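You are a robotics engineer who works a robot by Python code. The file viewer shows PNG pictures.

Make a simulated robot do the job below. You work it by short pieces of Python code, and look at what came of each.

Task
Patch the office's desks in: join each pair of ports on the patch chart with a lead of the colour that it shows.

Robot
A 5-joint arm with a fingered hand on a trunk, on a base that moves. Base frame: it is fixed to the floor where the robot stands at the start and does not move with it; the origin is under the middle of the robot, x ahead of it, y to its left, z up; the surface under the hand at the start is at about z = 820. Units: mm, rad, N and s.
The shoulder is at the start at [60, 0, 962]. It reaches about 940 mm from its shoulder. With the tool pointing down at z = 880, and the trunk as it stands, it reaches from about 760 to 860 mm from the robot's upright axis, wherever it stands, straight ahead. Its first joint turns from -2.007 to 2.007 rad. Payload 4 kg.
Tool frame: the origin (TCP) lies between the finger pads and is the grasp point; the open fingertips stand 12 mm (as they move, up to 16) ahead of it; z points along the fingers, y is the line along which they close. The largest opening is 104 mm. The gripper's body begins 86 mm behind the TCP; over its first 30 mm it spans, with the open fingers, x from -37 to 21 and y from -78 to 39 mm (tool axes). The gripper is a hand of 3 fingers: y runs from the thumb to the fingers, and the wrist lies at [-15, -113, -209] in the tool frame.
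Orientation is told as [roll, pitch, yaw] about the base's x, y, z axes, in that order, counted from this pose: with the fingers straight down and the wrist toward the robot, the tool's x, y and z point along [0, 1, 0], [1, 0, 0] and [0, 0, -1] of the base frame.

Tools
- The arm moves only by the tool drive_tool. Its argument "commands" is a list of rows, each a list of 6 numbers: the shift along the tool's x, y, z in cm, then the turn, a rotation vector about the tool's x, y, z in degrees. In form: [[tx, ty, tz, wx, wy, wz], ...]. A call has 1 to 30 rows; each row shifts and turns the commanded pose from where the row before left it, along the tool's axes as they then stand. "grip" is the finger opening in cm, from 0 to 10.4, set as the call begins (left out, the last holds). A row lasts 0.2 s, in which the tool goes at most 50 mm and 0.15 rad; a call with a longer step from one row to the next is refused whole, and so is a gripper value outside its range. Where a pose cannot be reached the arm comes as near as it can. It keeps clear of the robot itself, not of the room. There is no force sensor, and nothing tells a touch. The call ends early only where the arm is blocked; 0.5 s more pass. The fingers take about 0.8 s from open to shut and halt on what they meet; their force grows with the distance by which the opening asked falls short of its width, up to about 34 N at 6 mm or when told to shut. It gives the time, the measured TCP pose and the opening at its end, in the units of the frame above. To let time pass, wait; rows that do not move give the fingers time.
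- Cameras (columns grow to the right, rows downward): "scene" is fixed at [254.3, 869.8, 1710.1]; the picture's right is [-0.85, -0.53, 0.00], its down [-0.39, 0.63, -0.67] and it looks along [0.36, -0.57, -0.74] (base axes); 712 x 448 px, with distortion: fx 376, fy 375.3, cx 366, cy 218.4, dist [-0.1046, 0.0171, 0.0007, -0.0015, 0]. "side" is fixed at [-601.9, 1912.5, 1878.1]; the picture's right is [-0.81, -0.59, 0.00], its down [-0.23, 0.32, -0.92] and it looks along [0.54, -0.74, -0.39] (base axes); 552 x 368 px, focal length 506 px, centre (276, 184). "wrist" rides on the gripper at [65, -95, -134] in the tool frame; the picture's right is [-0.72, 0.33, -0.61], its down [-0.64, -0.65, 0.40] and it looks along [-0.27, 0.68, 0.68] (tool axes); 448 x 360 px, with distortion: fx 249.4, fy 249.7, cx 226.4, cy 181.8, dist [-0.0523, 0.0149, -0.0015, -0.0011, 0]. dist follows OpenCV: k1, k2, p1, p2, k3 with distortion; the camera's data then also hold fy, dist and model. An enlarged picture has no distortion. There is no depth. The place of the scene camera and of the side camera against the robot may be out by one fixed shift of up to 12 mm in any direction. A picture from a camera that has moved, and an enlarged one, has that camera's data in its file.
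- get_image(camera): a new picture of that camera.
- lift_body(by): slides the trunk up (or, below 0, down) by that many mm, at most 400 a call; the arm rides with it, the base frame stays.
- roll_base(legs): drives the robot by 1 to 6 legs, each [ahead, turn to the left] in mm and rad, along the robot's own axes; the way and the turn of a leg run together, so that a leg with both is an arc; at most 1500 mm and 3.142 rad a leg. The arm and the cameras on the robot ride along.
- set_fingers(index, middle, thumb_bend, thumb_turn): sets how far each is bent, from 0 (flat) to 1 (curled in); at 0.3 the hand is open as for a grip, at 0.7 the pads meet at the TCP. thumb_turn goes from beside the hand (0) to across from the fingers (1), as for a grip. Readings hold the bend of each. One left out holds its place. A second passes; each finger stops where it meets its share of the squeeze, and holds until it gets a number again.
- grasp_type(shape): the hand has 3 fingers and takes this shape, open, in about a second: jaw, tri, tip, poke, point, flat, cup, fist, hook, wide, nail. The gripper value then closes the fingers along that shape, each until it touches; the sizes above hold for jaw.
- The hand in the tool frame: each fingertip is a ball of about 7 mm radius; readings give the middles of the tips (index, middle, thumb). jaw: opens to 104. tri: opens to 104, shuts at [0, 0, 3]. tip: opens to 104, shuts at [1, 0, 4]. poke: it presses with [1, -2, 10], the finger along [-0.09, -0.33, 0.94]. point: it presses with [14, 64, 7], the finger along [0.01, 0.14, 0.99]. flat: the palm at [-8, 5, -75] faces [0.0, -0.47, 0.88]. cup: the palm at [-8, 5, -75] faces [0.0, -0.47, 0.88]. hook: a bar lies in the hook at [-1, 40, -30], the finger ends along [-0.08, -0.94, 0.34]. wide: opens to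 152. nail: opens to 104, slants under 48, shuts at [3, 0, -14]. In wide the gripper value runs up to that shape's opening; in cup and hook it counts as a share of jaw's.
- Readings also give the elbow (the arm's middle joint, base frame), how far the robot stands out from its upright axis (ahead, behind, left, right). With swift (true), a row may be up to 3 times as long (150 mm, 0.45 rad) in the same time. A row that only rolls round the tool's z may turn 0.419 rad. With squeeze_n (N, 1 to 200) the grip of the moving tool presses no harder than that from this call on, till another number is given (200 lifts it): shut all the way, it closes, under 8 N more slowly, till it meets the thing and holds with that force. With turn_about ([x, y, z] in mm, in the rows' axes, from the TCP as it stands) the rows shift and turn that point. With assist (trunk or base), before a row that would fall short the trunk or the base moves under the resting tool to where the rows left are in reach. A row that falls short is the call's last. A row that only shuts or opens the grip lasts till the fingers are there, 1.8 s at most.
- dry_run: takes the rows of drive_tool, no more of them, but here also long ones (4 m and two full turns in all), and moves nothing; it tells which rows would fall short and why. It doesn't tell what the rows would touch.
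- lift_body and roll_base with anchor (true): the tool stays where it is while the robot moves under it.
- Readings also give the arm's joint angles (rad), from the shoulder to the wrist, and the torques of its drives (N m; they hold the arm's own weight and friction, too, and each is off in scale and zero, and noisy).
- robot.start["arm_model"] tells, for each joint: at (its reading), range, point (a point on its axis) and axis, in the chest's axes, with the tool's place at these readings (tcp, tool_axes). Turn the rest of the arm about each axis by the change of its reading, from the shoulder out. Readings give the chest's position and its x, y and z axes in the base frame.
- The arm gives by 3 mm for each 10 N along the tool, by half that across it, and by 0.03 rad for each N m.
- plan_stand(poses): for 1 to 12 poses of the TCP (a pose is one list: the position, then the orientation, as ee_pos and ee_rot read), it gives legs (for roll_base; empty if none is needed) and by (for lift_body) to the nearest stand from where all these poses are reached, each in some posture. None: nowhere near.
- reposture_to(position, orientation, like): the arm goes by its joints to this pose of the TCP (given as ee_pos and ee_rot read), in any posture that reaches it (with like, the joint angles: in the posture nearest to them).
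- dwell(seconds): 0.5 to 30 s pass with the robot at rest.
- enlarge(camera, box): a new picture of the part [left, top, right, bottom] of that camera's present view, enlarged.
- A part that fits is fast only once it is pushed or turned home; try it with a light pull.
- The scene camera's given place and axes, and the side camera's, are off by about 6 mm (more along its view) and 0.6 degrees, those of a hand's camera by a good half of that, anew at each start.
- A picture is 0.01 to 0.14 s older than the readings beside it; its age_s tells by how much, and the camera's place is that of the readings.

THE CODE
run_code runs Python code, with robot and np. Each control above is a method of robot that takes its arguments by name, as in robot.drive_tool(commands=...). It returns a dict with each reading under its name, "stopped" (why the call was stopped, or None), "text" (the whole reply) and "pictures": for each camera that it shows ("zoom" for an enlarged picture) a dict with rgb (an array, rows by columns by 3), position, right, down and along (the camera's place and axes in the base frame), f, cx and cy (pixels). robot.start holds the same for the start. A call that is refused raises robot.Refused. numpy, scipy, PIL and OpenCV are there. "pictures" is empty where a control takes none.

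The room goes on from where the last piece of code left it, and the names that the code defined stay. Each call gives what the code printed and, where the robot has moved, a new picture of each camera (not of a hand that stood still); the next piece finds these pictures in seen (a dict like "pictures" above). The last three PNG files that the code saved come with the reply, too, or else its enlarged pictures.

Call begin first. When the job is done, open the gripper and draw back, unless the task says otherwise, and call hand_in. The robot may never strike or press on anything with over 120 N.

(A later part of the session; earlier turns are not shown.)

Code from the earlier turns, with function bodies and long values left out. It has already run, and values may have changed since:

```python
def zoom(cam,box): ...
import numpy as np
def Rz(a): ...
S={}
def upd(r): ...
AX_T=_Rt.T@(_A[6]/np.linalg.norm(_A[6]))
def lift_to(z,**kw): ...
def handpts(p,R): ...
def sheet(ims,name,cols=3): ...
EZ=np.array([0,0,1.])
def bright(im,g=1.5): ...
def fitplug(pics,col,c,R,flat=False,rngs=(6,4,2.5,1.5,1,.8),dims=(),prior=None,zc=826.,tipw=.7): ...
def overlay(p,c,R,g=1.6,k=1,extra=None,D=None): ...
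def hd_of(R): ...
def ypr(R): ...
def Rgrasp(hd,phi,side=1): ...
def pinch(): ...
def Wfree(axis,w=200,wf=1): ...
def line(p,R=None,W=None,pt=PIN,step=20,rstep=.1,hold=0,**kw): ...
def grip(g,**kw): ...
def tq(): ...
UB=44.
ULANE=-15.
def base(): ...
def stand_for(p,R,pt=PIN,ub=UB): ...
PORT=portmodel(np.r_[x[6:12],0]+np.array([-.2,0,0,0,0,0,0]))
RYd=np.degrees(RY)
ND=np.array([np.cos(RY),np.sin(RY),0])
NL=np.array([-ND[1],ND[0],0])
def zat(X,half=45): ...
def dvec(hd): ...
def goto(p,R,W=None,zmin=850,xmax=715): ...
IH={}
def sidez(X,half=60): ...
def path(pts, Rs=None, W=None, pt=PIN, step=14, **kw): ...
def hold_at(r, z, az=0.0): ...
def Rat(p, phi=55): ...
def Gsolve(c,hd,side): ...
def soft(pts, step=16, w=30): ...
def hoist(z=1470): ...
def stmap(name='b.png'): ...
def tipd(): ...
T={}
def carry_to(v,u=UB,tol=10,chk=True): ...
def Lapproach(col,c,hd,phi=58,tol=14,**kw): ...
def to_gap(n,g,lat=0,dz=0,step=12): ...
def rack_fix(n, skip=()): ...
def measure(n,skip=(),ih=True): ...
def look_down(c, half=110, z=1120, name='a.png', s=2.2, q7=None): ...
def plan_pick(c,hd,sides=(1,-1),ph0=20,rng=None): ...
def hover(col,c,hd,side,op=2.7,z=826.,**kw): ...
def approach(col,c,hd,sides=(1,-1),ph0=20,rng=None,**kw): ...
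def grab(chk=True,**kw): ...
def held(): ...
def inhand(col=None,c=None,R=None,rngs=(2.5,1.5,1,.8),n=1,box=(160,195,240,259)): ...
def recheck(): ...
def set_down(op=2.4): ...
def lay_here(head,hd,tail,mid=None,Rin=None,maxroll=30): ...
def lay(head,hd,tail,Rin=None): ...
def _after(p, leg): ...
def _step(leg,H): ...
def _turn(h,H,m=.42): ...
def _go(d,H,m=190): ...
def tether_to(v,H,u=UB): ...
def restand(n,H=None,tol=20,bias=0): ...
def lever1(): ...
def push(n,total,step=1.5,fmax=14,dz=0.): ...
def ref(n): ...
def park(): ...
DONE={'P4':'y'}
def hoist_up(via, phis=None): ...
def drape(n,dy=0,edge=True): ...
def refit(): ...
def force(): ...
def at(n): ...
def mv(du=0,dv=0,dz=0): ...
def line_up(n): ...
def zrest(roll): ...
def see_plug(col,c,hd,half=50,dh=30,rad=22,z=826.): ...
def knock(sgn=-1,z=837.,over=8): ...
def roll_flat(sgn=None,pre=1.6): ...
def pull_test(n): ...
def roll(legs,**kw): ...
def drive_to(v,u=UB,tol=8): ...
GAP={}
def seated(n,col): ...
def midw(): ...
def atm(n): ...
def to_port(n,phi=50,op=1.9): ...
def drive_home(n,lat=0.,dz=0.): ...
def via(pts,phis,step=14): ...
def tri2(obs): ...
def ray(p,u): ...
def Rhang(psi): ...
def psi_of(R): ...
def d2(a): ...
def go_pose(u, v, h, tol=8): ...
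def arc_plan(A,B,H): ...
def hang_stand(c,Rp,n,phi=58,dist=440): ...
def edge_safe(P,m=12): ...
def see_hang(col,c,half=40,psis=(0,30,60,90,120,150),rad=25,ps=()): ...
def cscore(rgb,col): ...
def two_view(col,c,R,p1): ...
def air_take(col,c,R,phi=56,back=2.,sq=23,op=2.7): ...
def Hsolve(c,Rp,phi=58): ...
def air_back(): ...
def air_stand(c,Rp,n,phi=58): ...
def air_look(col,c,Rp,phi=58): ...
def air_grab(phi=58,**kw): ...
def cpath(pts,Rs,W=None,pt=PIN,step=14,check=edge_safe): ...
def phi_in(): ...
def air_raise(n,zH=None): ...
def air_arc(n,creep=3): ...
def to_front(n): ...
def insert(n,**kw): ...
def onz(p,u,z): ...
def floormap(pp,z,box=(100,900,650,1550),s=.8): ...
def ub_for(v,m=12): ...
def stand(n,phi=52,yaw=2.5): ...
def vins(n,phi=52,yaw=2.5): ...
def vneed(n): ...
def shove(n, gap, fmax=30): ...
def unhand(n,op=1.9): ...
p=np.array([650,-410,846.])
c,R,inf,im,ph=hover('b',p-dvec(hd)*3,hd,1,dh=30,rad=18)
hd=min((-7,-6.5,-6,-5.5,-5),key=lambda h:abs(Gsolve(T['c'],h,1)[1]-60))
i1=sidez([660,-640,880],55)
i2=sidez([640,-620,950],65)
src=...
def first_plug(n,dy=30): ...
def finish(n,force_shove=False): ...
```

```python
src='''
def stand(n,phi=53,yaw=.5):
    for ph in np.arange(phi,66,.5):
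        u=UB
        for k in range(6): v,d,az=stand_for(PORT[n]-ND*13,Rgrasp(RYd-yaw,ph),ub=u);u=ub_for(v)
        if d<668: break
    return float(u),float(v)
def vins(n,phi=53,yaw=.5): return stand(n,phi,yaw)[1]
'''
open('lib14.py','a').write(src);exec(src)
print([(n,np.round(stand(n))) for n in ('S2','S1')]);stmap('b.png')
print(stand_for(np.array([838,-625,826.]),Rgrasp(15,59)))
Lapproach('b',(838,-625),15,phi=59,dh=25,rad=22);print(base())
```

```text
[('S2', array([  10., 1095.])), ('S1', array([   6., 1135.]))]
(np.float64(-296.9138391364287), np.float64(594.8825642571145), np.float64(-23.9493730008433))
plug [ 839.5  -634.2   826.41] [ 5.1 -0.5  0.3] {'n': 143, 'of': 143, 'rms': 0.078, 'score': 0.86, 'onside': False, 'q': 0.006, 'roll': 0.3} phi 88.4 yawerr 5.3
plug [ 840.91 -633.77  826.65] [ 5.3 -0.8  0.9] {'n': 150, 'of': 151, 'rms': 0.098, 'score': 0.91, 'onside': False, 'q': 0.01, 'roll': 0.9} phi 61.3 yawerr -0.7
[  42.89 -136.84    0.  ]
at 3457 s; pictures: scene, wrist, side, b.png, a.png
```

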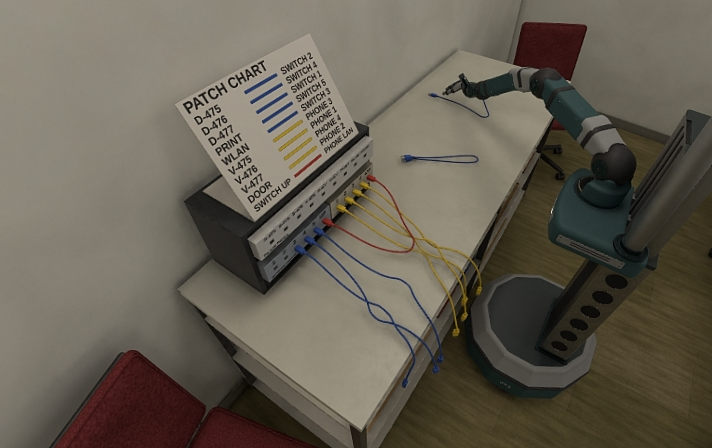

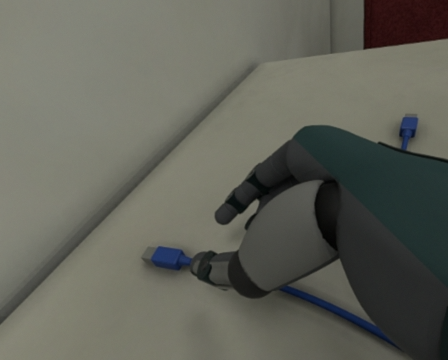

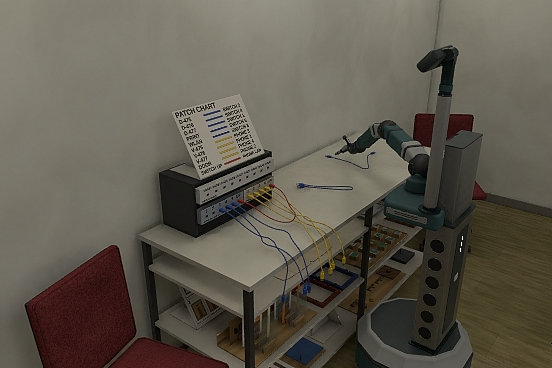

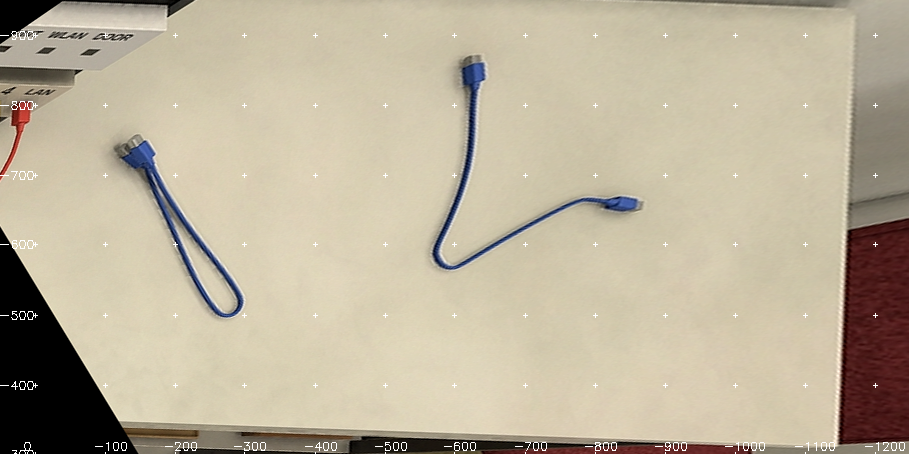

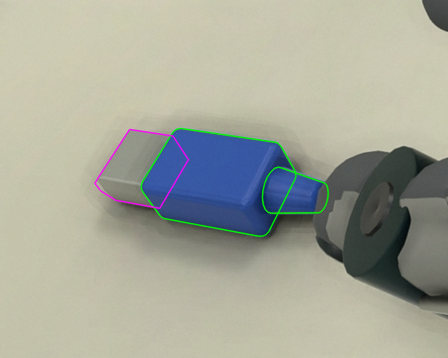

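```python
lift_to(1030);print(Gsolve(T['c'],hd_of(T['R']),1)[1:])
grab(op=2.7,back=3,sq=23);assert refit()
via([[820,-630,900],[720,-600,1060]],[66,96])
via([[620,-580,1260]],[125]);hoist(1480);via([pinch()],[143]);print(refit())
sheet([sidez([600,-540,1120],110)],'b.png',2)
```

```text
(59.0, -0.0)
touch [829.1, 0.5] phi 58.5 tips 19.8
{'n': 37, 'of': 138, 'rms': 0.112, 'yaw': -9.8, 'phi': 51.4, 'roll': -8.8, 'pinch': [-11.4, 0.2, 7.5], 'tips': 21.6}
{'n': 84, 'of': 135, 'rms': 0.073, 'yaw': -14.0, 'phi': 57.1, 'roll': -12.9, 'pinch': [-16.6, -1.0, 5.3], 'tips': 21.6}
Traceback (most recent call last):
  File "code166", line 2, in <module>
    grab(op=2.7,back=3,sq=23);assert refit()
                                     ~~~~~^^
AssertionError
at 3465 s; pictures: scene, wrist, side, a.png, c.png
```

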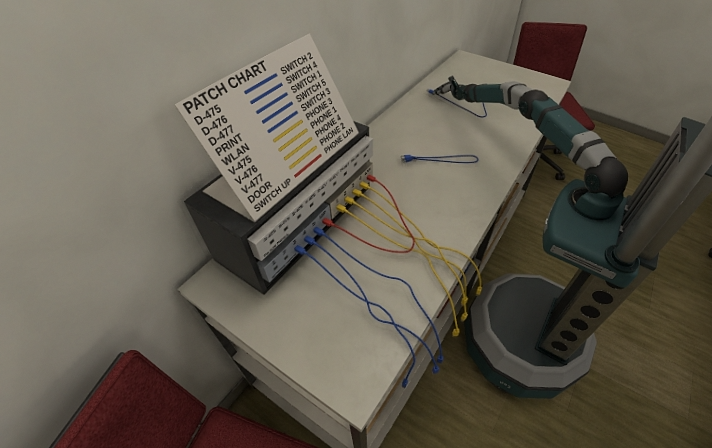

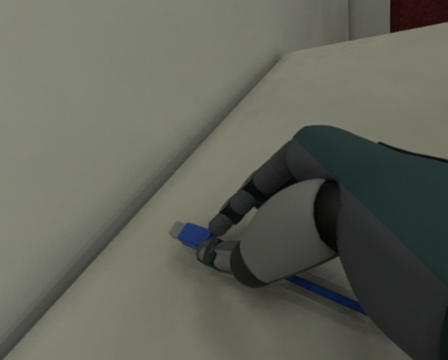

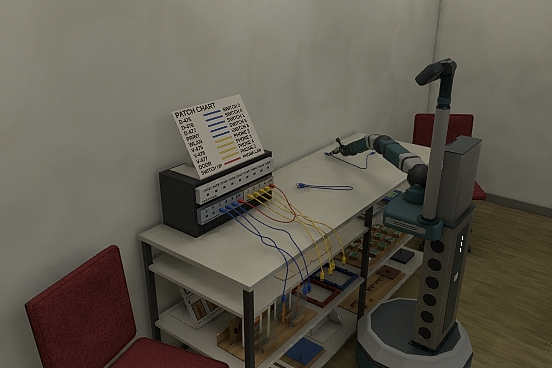

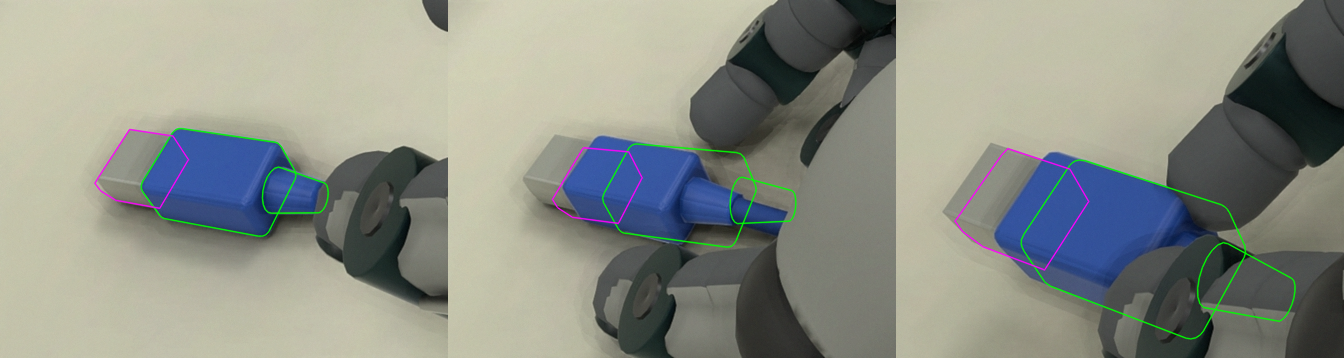

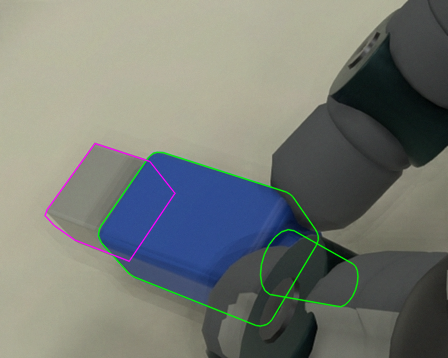

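```python
print(S['chest'],pinch(),tq())
src='''
def lift_to(z,**kw):
    d=z-S['chest'][2];H=handpts(S['p'],S['R']);m=(H@ND>335)&(H@NL<750)
    assert d>0 or not m.any() or H[m,2].min()+d>840,'trunk would lower the hand onto the table'
    while abs(z-S['chest'][2])>2:
        d=float(np.clip(z-S['chest'][2],-400,400));r=upd(robot.lift_body(by=d,**kw))
        if r['stopped']: print('LIFT STOP',r['stopped'])
        if r['stopped'] or abs(d)<400: break
'''
open('lib14.py','a').write(src);exec(src)
p=np.array([765,-560,842.]);path([p],[Rat(p,58)],Wfree(EZ,60,10),step=8);print(tipd());set_down(op=2.6)
hd=hd_of(S['R']@IH['R']);print(hd)
c,R,inf,im,ph=hover('b',p+dvec(hd)*16,hd_of(S['R']@Rgrasp(0,58).T),1,dh=35,rad=20);sheet([im],'a.png');T.update(col='b',c=c,R=R,inf=inf,im=im,side=1,ph=ph)
```

```text
[  37.9  -140.   1030.     -0.04] [ 838.33 -633.62  844.82] [ -0.07 -25.27  -9.91  -0.8   -0.13]
21.6
-5.885778505473247
plug [ 787.   -551.84  826.66] [17.9 -0.3 -0.4] {'n': 158, 'of': 159, 'rms': 0.103, 'score': 0.94, 'onside': False, 'q': 0.011, 'roll': -0.4} phi 36.7 yawerr -0.0
at 3474 s; pictures: scene, wrist, side, a.png
```

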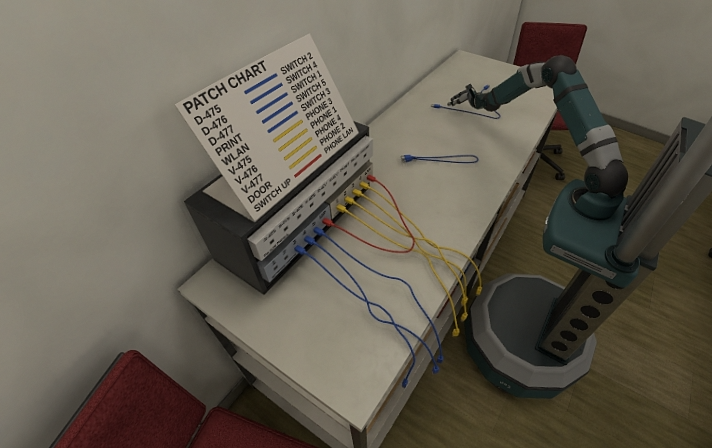

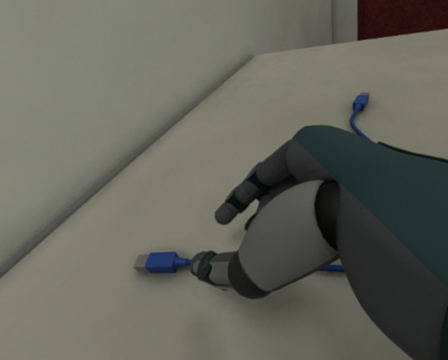

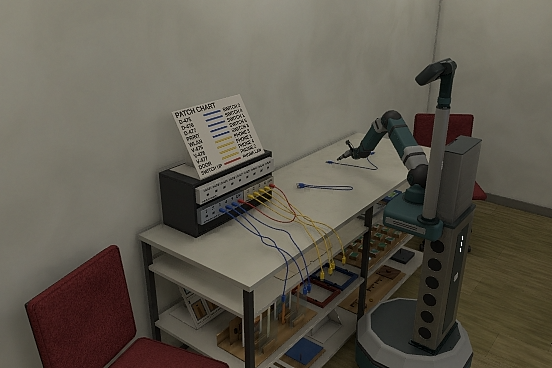

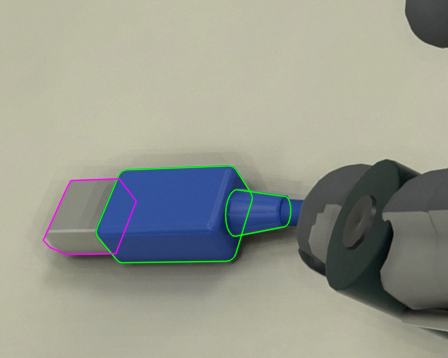

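```python
Lapproach('b',(787,-551.8),17.9,phi=59,dh=10,rad=10);print(base());assert not T['inf']['onside'] and 55<T['ph']<62
grab(op=2.7,back=3,sq=23);assert refit()
via([[775,-555,900],[700,-570,1060]],[66,96])
via([[620,-600,1260]],[125]);hoist(1480);via([pinch()],[143]);print(refit())
sheet([sidez([600,-540,1120],110)],'b.png',2)
```

```text
plug [ 786.82 -552.39  826.72] [18.  -0.7  1.3] {'n': 150, 'of': 152, 'rms': 0.104, 'score': 0.93, 'onside': False, 'q': 0.012, 'roll': 1.3} phi 58.7 yawerr 0.0
[  43.55 -290.75    0.  ]
touch [828.3, 1.9] phi 58.2 tips 28.4
{'n': 79, 'of': 148, 'rms': 0.076, 'yaw': 4.1, 'phi': 58.1, 'roll': -0.4, 'pinch': [-2.7, -0.3, 2.5], 'tips': 25.8}
{'n': 79, 'of': 148, 'rms': 0.082, 'yaw': 4.1, 'phi': 58.1, 'roll': -0.4, 'pinch': [-2.7, -0.3, 2.5], 'tips': 25.8}
{'n': 73, 'of': 145, 'rms': 0.089, 'yaw': -0.7, 'phi': 59.6, 'roll': 1.3, 'pinch': [-3.9, 0.3, 2.4], 'tips': 23.8}
True
at 3518 s; pictures: scene, wrist, side, a.png, b.png
```

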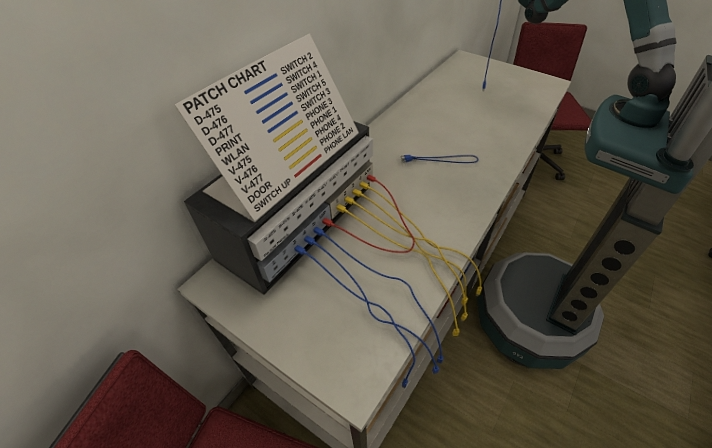

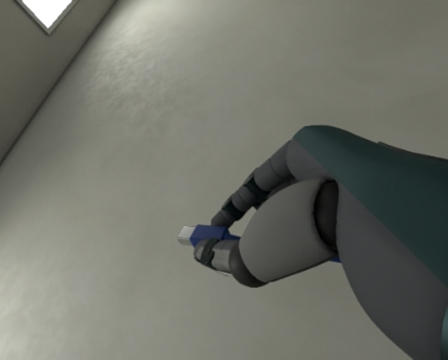

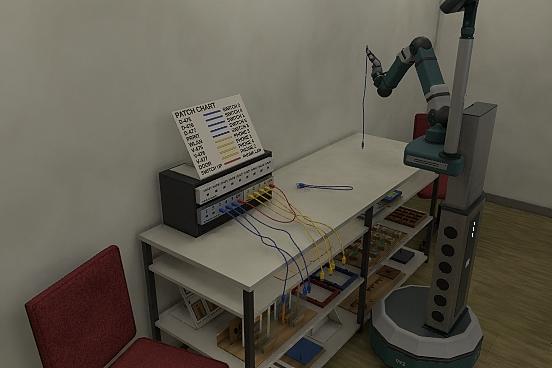

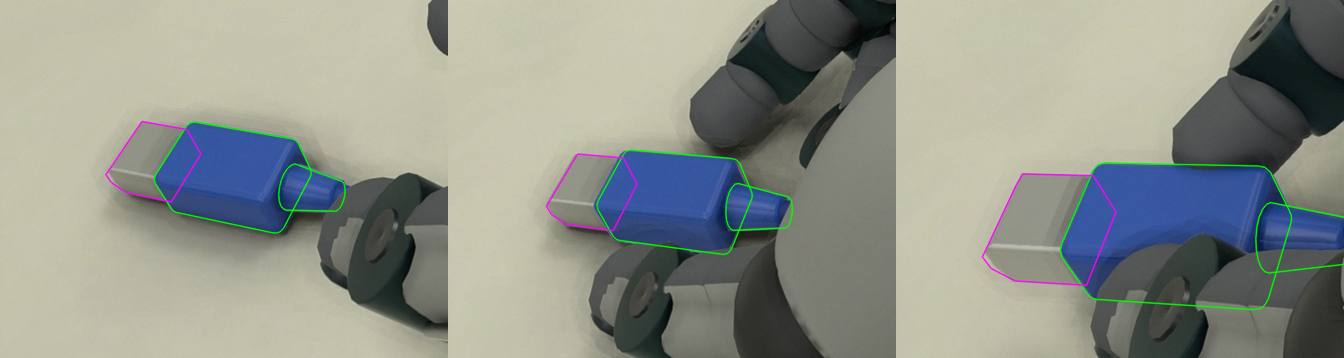

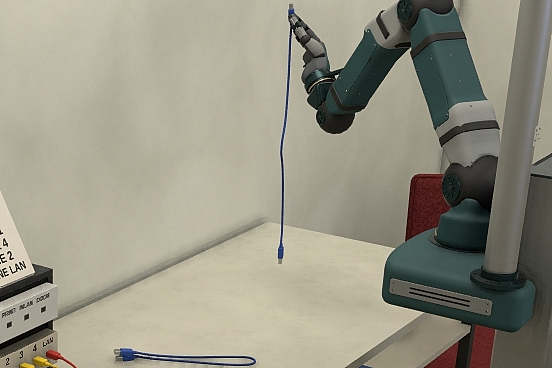

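```python
first_plug('S2',85)
```

```text
[  10.79 1096.58   -0.01]
{'n': 65, 'of': 145, 'rms': 0.09, 'yaw': -0.7, 'phi': 60.2, 'roll': 1.3, 'pinch': [-3.4, 0.2, 3.1], 'tips': 22.8}
True
{'n': 69, 'of': 149, 'rms': 0.072, 'yaw': -0.5, 'phi': 54.9, 'roll': 2.5, 'pinch': [-2.9, 0.0, 2.6], 'tips': 22.8}
True [1065.  625.  -43.] [  11.53 1095.71   -0.01]
S2 tip [-45.71   0.25  -1.11] ang [ 0.6  8.3 -0.4] off [-0.  -0.5  0.2] ['S2'] [61, 0.067, -0.6, 54.2, 3.0, [-3.1, 0.2, 2.6]]
S2 tip [-15.96   2.94   3.23] ang [-1.7  4.3  0.5] off [-0.6 -1.5 -1. ] ['S2'] [69, 0.086, -0.2, 53.6, 1.6, [-2.7, -0.2, 1.8]]
S2 tip [-12.65  -1.19  -0.19] ang [-0.4  3.5 -0.3] off [-0.1 -0.6  0.2] ['S2'] [68, 0.077, -0.4, 53.0, 1.4, [-2.7, -0.3, 1.7]]
S2 tip [-3.94 -0.39 -1.34] ang [ 0.   3.  -0.2] off [-0.1 -0.6  0.2] [] None
-30.7/-0.7/2.5:0 -29.6/0.6/2.8:1 -28.8/-0.7/3.0:-0 -27.4/-0.6/2.8:1 -25.8/-0.4/3.9:1 -25.3/-0.2/4.2:2 -25.1/-0.5/3.9:4 -23.1/0.0/4.4:4 -22.0/0.6/1.2:5 -21.8/0.1/0.8:4 -21.8/-0.2/0.5:6 -21.7/-0.3/0.5:6 -19.2/-0.0/0.7:8 -18.8/-0.1/0.8:10 -16.3/0.2/1.5:6 -15.8/0.1/1.6:8 -14.3/-0.6/3.3:10 -14.0/-0.5/3.3:12 -14.0/0.1/1.1:13 -13.7/-0.2/1.2:15 | full -15.7
pull -5.5 N moved -2.3
S2 gap -1.2 [ 0.2 -0. ] [ 0.5 -0.6  0.1] {'n': 115, 'of': 158, 'rms': 0.256} []
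-34.6/3.4/3.0:2 -33.8/3.6/1.6:4 -33.8/3.2/3.1:5 -32.8/3.7/2.2:6 -31.8/0.7/2.5:9 -31.4/0.4/2.3:12 -31.3/0.2/2.5:12 -32.6/1.4/1.3:15 -32.2/0.9/1.5:17 -31.0/0.6/1.6:19 -30.7/0.6/1.5:23 -30.3/1.6/1.4:26 17.8
S2 gap 0.7 [ 0.4 -0.1] [-0.2 -1.2  0.4] {'n': 117, 'of': 158, 'rms': 0.255} []
True
at 3637 s; pictures: scene, wrist, side, b.png
```

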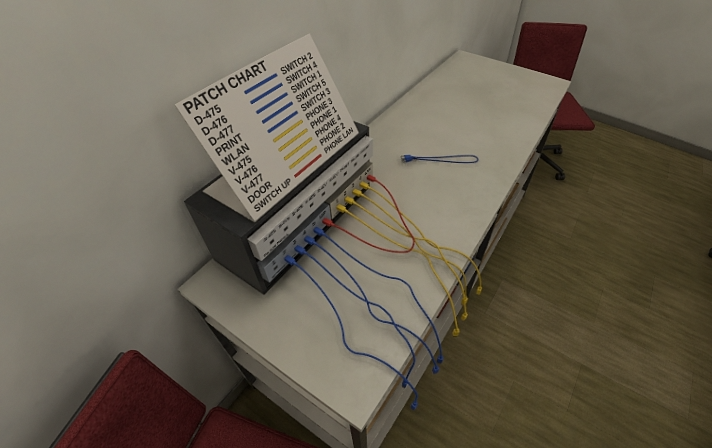

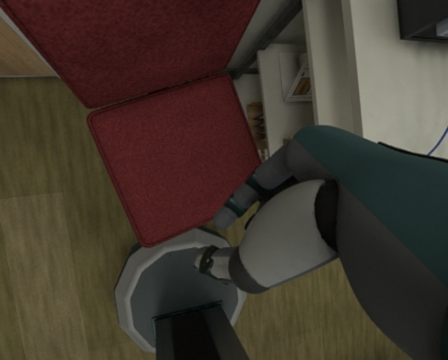

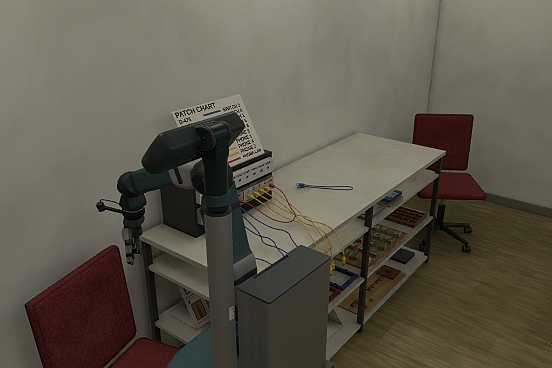

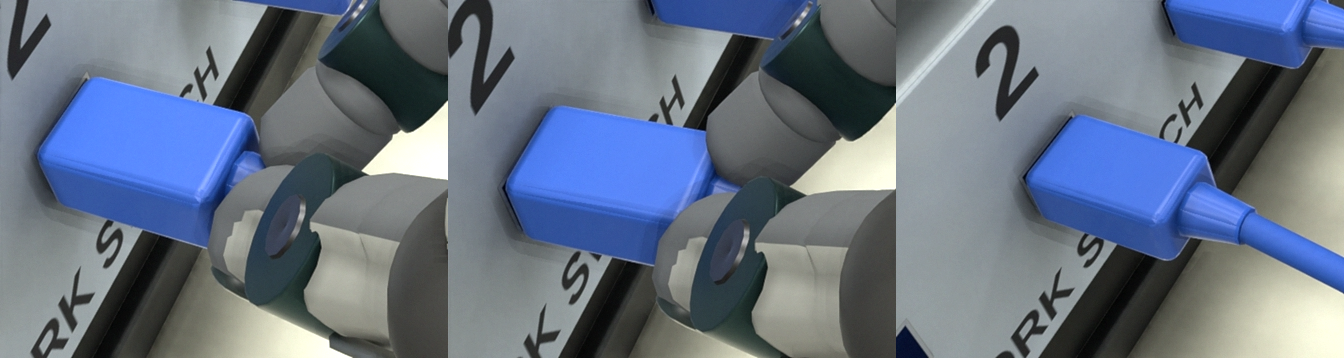

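```python
c=np.array([730,-140,826.]);v,d,az=stand_for(c,Rgrasp(35,58));print(v,d,az)
drive_to(v,tol=10)
p=look_down([690,-165],half=90,z=1080,name='a.png',s=3.2)
ims=[bright(zat(np.array([725,-140,828.]),38)['rgb']),sidez([720,-145,828],14),bright(zoom('scene',[395,147,425,167])['rgb'])];sheet(ims,'b.png',2)
```

```text
-103.3460829199928 413.6130275737013 -4.253407027608731
at 3664 s; pictures: scene, wrist, side, a.png, b.png
```

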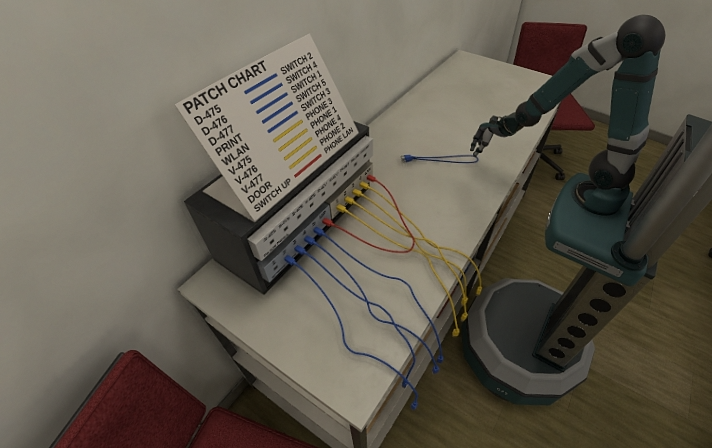

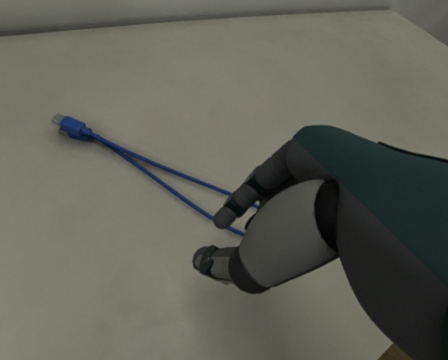

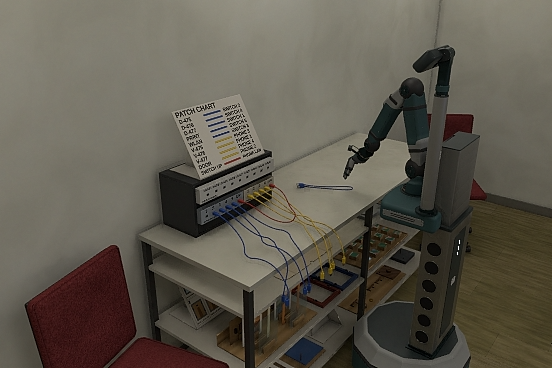

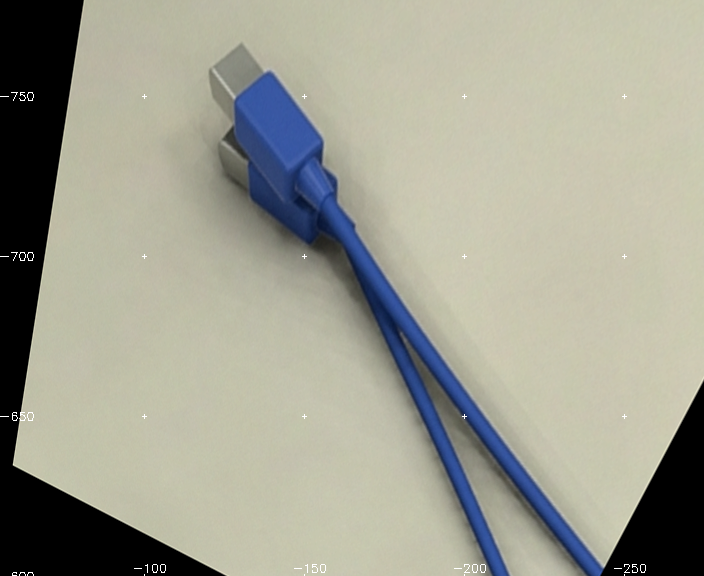

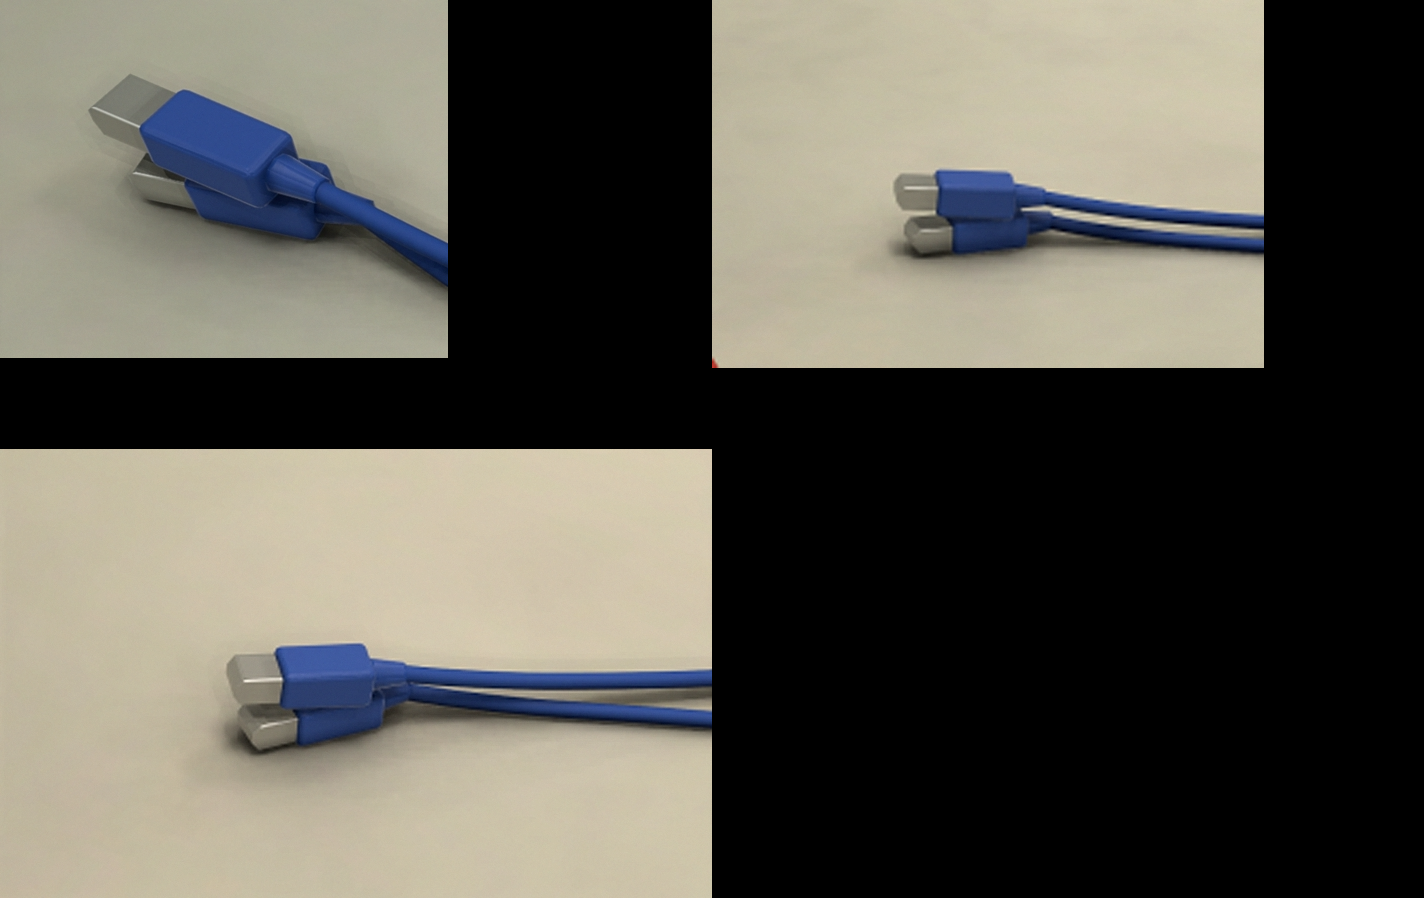

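```python
pA=zat(np.array([725,-140,828.]),38)
c0=onz(pA,[216,147],839.5);print(c0)
c,R,inf=fitplug([pA],'b',c0,Rz(np.radians(30)),rngs=(2,1.5,1),prior=lambda c1,R1:np.array([c1[2]-839.5,R1[2,0]*5,R1[2,1]*5]));print(c,ypr(R),inf);iA=overlay(pA,c,R)
hd=hd_of(R);v,d,az=stand_for(c,Rgrasp(hd,59));print(v,base())
if abs(v-base()[1])>10: park();drive_to(v,tol=6)
B,ph,ye=Gsolve(c,hd,1);W=Wfree(B[:,1],100,20);h=c-dvec(hd)*50+EZ*32;grip(2.7)
a=B@AX_T;a[2]=0;goto(h-a*40+EZ*110,B,W,xmax=730);line(h,B,W,step=20)
pB=zat(c,45);c,R,inf=fitplug([pA,pB],'b',c,R,rngs=(2.5,1.5,1,.8));print(c,ypr(R),inf,Gsolve(c,hd_of(R),1)[1:])
sheet([overlay(pA,c,R),overlay(pB,c,R)],'a.png')
```

```text
[ 722.61 -141.55  839.5 ]
[ 722.17 -142.39  839.45] [39.5 -3.3  0.1] {'n': 165, 'of': 194, 'rms': 0.09}
-159.1601403661584 [  45.27 -104.82    0.  ]
[ 725.4  -142.3   836.62] [40.2 -4.1  0.7] {'n': 271, 'of': 351, 'rms': 0.128} (56.8, -0.0)
at 3681 s; pictures: scene, wrist, side, a.png
```

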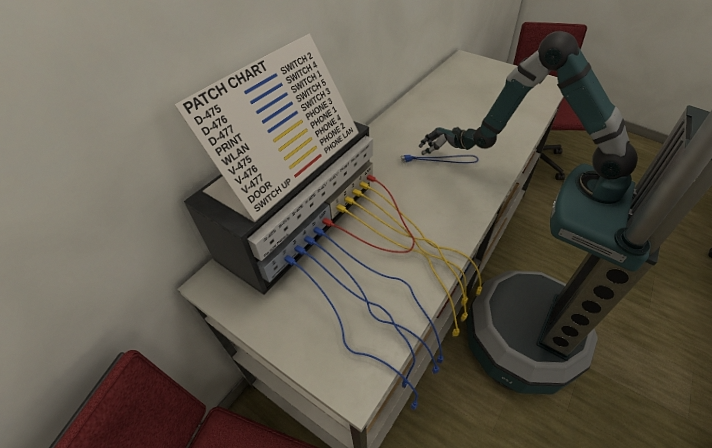

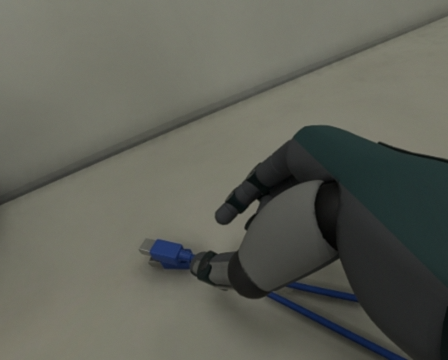

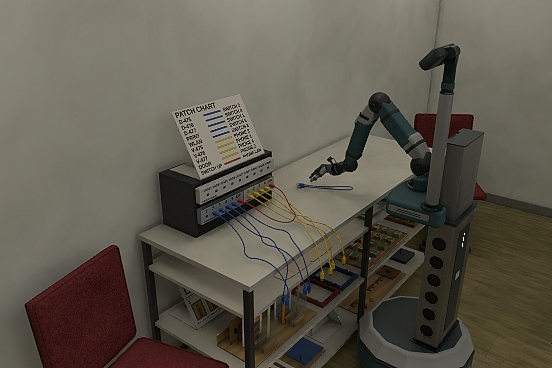

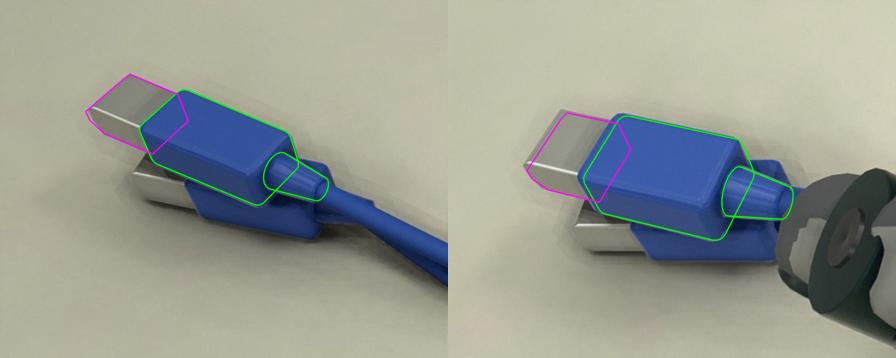

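```python
c,R,inf=fitplug([pB],'b',c,R,rngs=(2,1.5,1,.8),prior=lambda c1,R1:np.array([(c1[2]-838)*2,R1[2,1]*5]));print(c,ypr(R),inf)
inf['score']=1;hd=hd_of(R);hd=min((hd-1.5,hd-1,hd-.5,hd),key=lambda h:abs(Gsolve(c,h,1)[1]-58))
T.update(col='b',c=c,R=Rz(np.radians(hd)),inf=inf,im=overlay(pB,c,R),side=1)
grab(op=2.7,back=2.2,sq=23,zlow=839.6);print(refit())
```

```text
[ 725.26 -141.69  838.06] [39.8 -3.9  1. ] {'n': 141, 'of': 157, 'rms': 0.093}
touch [838.7, 0.3] phi 57.6 tips 24.0
{'n': 79, 'of': 152, 'rms': 0.076, 'yaw': 5.5, 'phi': 53.9, 'roll': -0.7, 'pinch': [1.6, -0.1, -1.3], 'tips': 23.8}
{'n': 79, 'of': 152, 'rms': 0.081, 'yaw': 5.4, 'phi': 53.9, 'roll': -0.8, 'pinch': [1.6, -0.1, -1.3], 'tips': 23.8}
True
at 3688 s; pictures: scene, wrist, side, a.png
```

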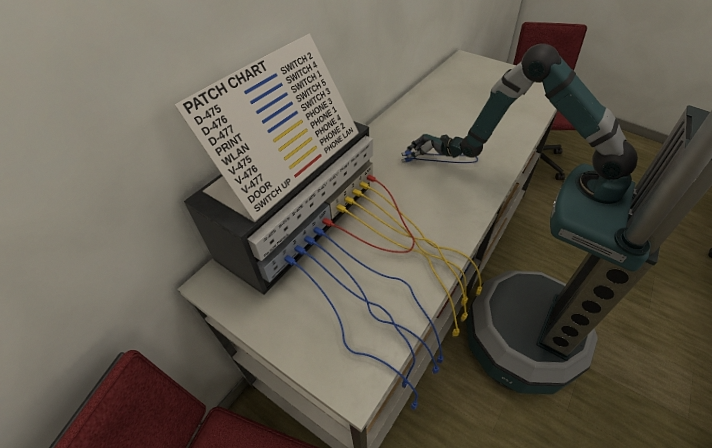

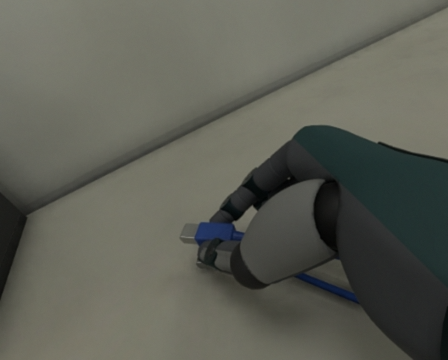

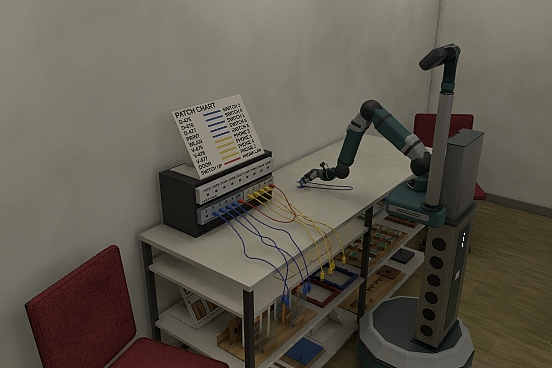

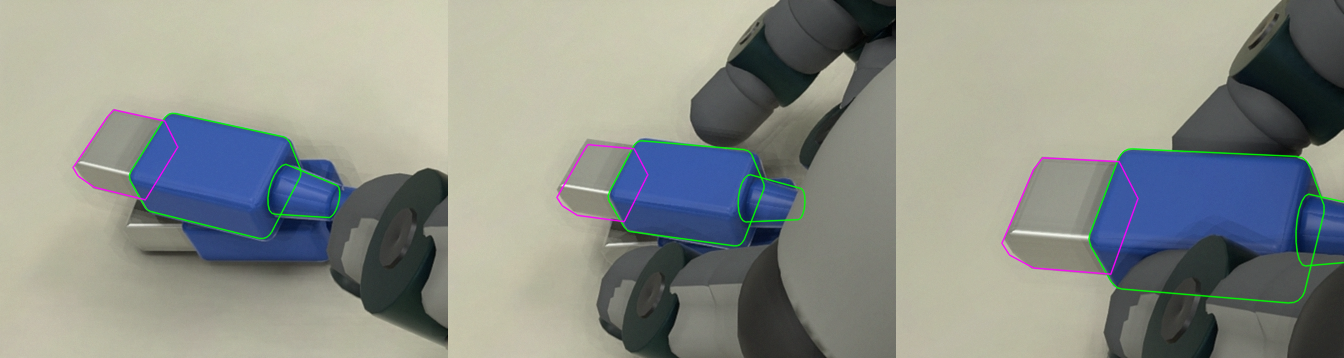

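```python
via([[715,-155,910],[660,-190,1060]],[66,96])
via([[640,-200,1260]],[125]);hoist(1480);via([pinch()],[150]);print(refit())
sheet([sidez([640,-200,1120],110)],'b.png',2)
```

```text
{'n': 75, 'of': 149, 'rms': 0.096, 'yaw': -0.5, 'phi': 55.2, 'roll': 0.4, 'pinch': [1.9, 0.4, -1.6], 'tips': 23.3}
True
at 3704 s; pictures: scene, wrist, side, b.png
```

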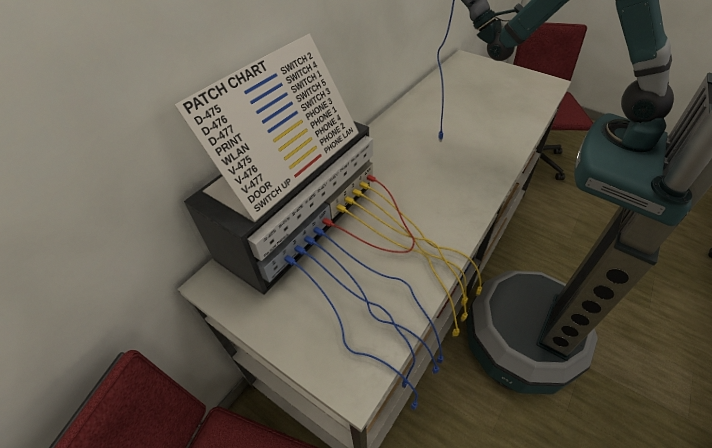

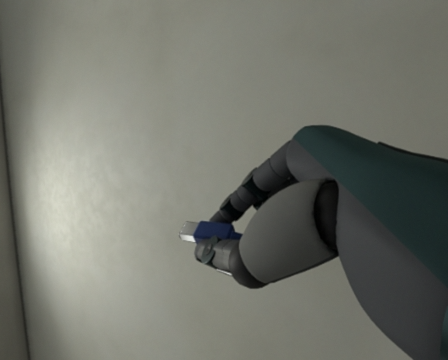

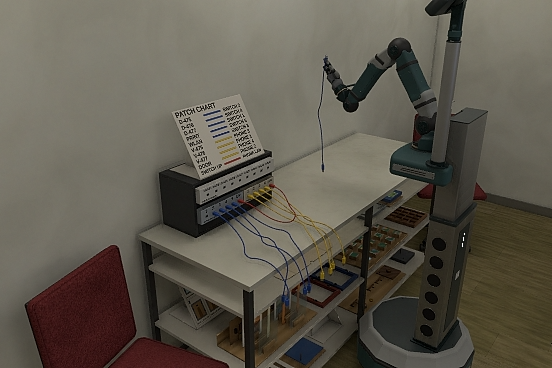

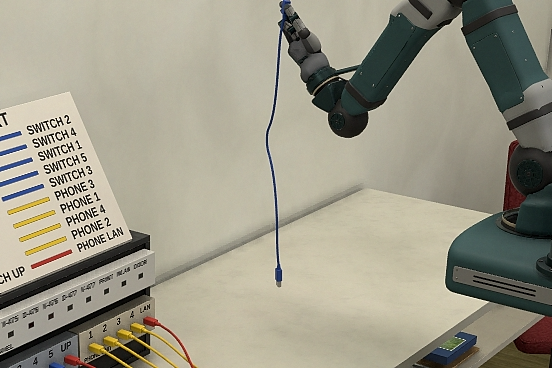

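```python
first_plug('S1',98)
```

```text
[   5.27 1138.09   -0.01]
{'n': 74, 'of': 150, 'rms': 0.1, 'yaw': 0.3, 'phi': 56.5, 'roll': -0.4, 'pinch': [2.8, 0.1, -1.9], 'tips': 21.4}
True
{'n': 73, 'of': 149, 'rms': 0.083, 'yaw': 1.0, 'phi': 53.2, 'roll': 0.5, 'pinch': [2.3, 0.1, -1.8], 'tips': 21.4}
True [1138.  663.  -44.] [   3.75 1138.63   -0.01]
S1 tip [-46.    -1.81   0.64] ang [-0.2  4.9 -0.7] off [-0.1 -0.7 -0. ] ['S1'] [70, 0.082, 0.6, 53.6, 0.5, [2.4, 0.1, -2.0]]
S1 tip [-14.9    0.84   1.69] ang [-0.4  2.   0.7] off [-0.1  0.7 -0.6] ['S1'] [77, 0.092, 1.3, 52.5, 0.5, [2.5, -0.1, -2.2]]
S1 tip [-12.89   0.13   0.17] ang [-0.   0.3  0.4] off [ 0.1 -0.2  0.4] ['S1'] [74, 0.104, 1.6, 52.3, 0.4, [2.5, -0.1, -2.2]]
S1 tip [-3.44  0.49 -0.25] ang [-0.2 -1.8 -0.1] off [ 0.1 -0.2  0.4] [] None
-26.0/-0.8/-3.8:1 -25.7/-1.5/-4.4:0 -24.0/-1.5/-2.7:0 -23.8/-2.7/-4.4:3 -23.1/-2.9/-5.2:7 -22.9/-1.7/-2.3:6 -23.3/-1.7/-2.1:5 -23.3/-2.2/-1.8:8 -23.2/-1.7/-0.1:8 -22.8/-2.2/-2.1:7 -22.8/-2.2/-1.6:8 -24.0/-1.9/-1.5:7 -24.3/-2.3/-1.7:5 -23.0/-2.1/-2.2:8 -22.5/-2.1/-2.2:9 | full -10.2
NOT IN
False
at 3783 s; pictures: scene, wrist, side, b.png
```

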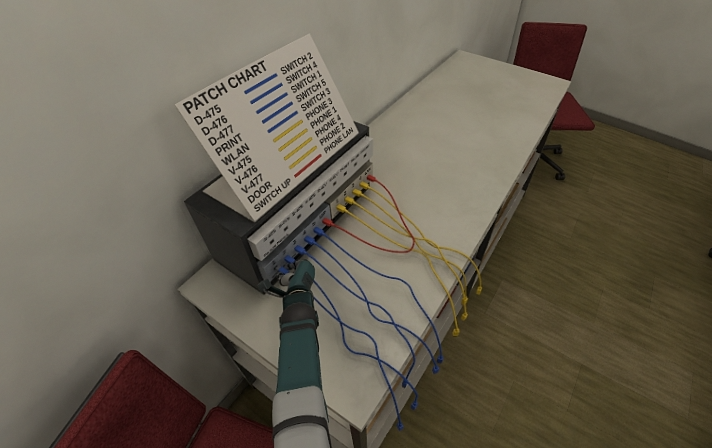

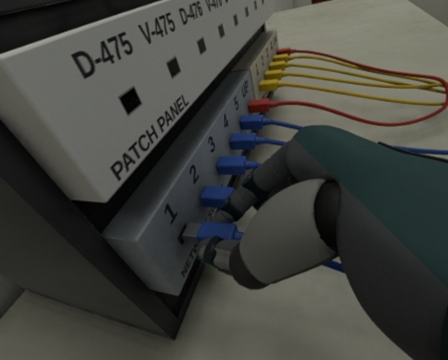

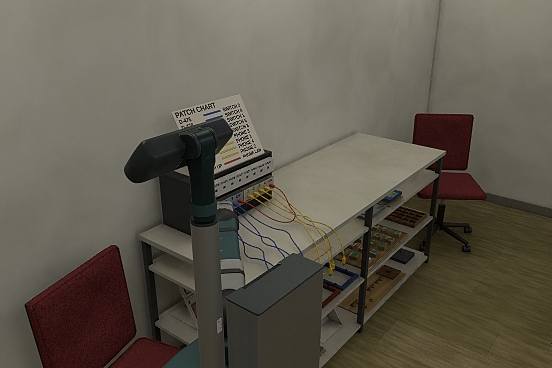

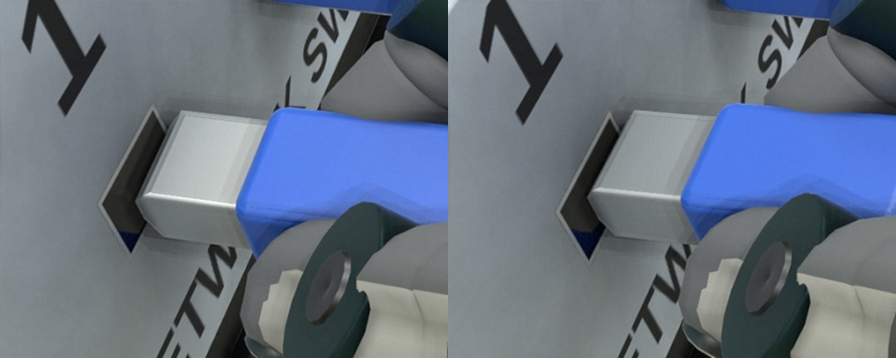

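```python
n='S1';mv(-5);mv(-9);print(refit());e=measure(n,tuple(DONE));to_gap(n,10,step=5);e=measure(n,tuple(DONE));to_gap(n,7);e=measure(n,tuple(DONE));sheet(T['mi'],'a.png')
ok=drive_home(n,dz=.6);print(ok)
```

```text
{'n': 68, 'of': 151, 'rms': 0.108, 'yaw': -0.2, 'phi': 52.4, 'roll': 4.0, 'pinch': [2.8, -0.0, -1.3], 'tips': 22.4}
True
S1 tip [-7.3  -2.63  2.5 ] ang [ 3.8 -0.3 -1.8] off [-0.3 -0.8 -0.5] ['S1'] [68, 0.099, -0.4, 52.6, 3.5, [2.8, 0.0, -1.3]]
S1 tip [-10.35  -0.25   0.31] ang [-0.8  1.  -0.3] off [-0.2 -0.2 -0.6] ['S1'] [70, 0.09, -0.6, 52.8, 2.5, [3.0, -0.3, -1.7]]
S1 tip [-7.56 -0.69 -0.66] ang [-0.8  2.2  0.8] off [0.4 1.  0.5] ['S1'] [74, 0.095, 0.2, 53.0, 2.0, [2.8, -0.0, -1.9]]
S1 tip [-3.85 -2.19 -0.37] ang [ 0.   0.1 -0.1] off [0.4 1.  0.5] [] None
-25.4/1.6/-3.1:1 -25.3/1.9/-2.2:1 -24.5/2.8/-2.4:5 -24.0/2.7/-2.8:7 -22.8/2.5/-4.6:9 -23.5/2.4/-3.0:9 -23.2/2.3/-3.2:10 -22.1/1.3/-4.0:8 -23.0/2.3/-2.3:9 -22.8/0.5/-4.2:6 -22.6/0.6/-4.0:8 -23.8/1.1/-4.4:8 | full -10.4
False
at 3794 s; pictures: scene, wrist, side, a.png, b.png
```

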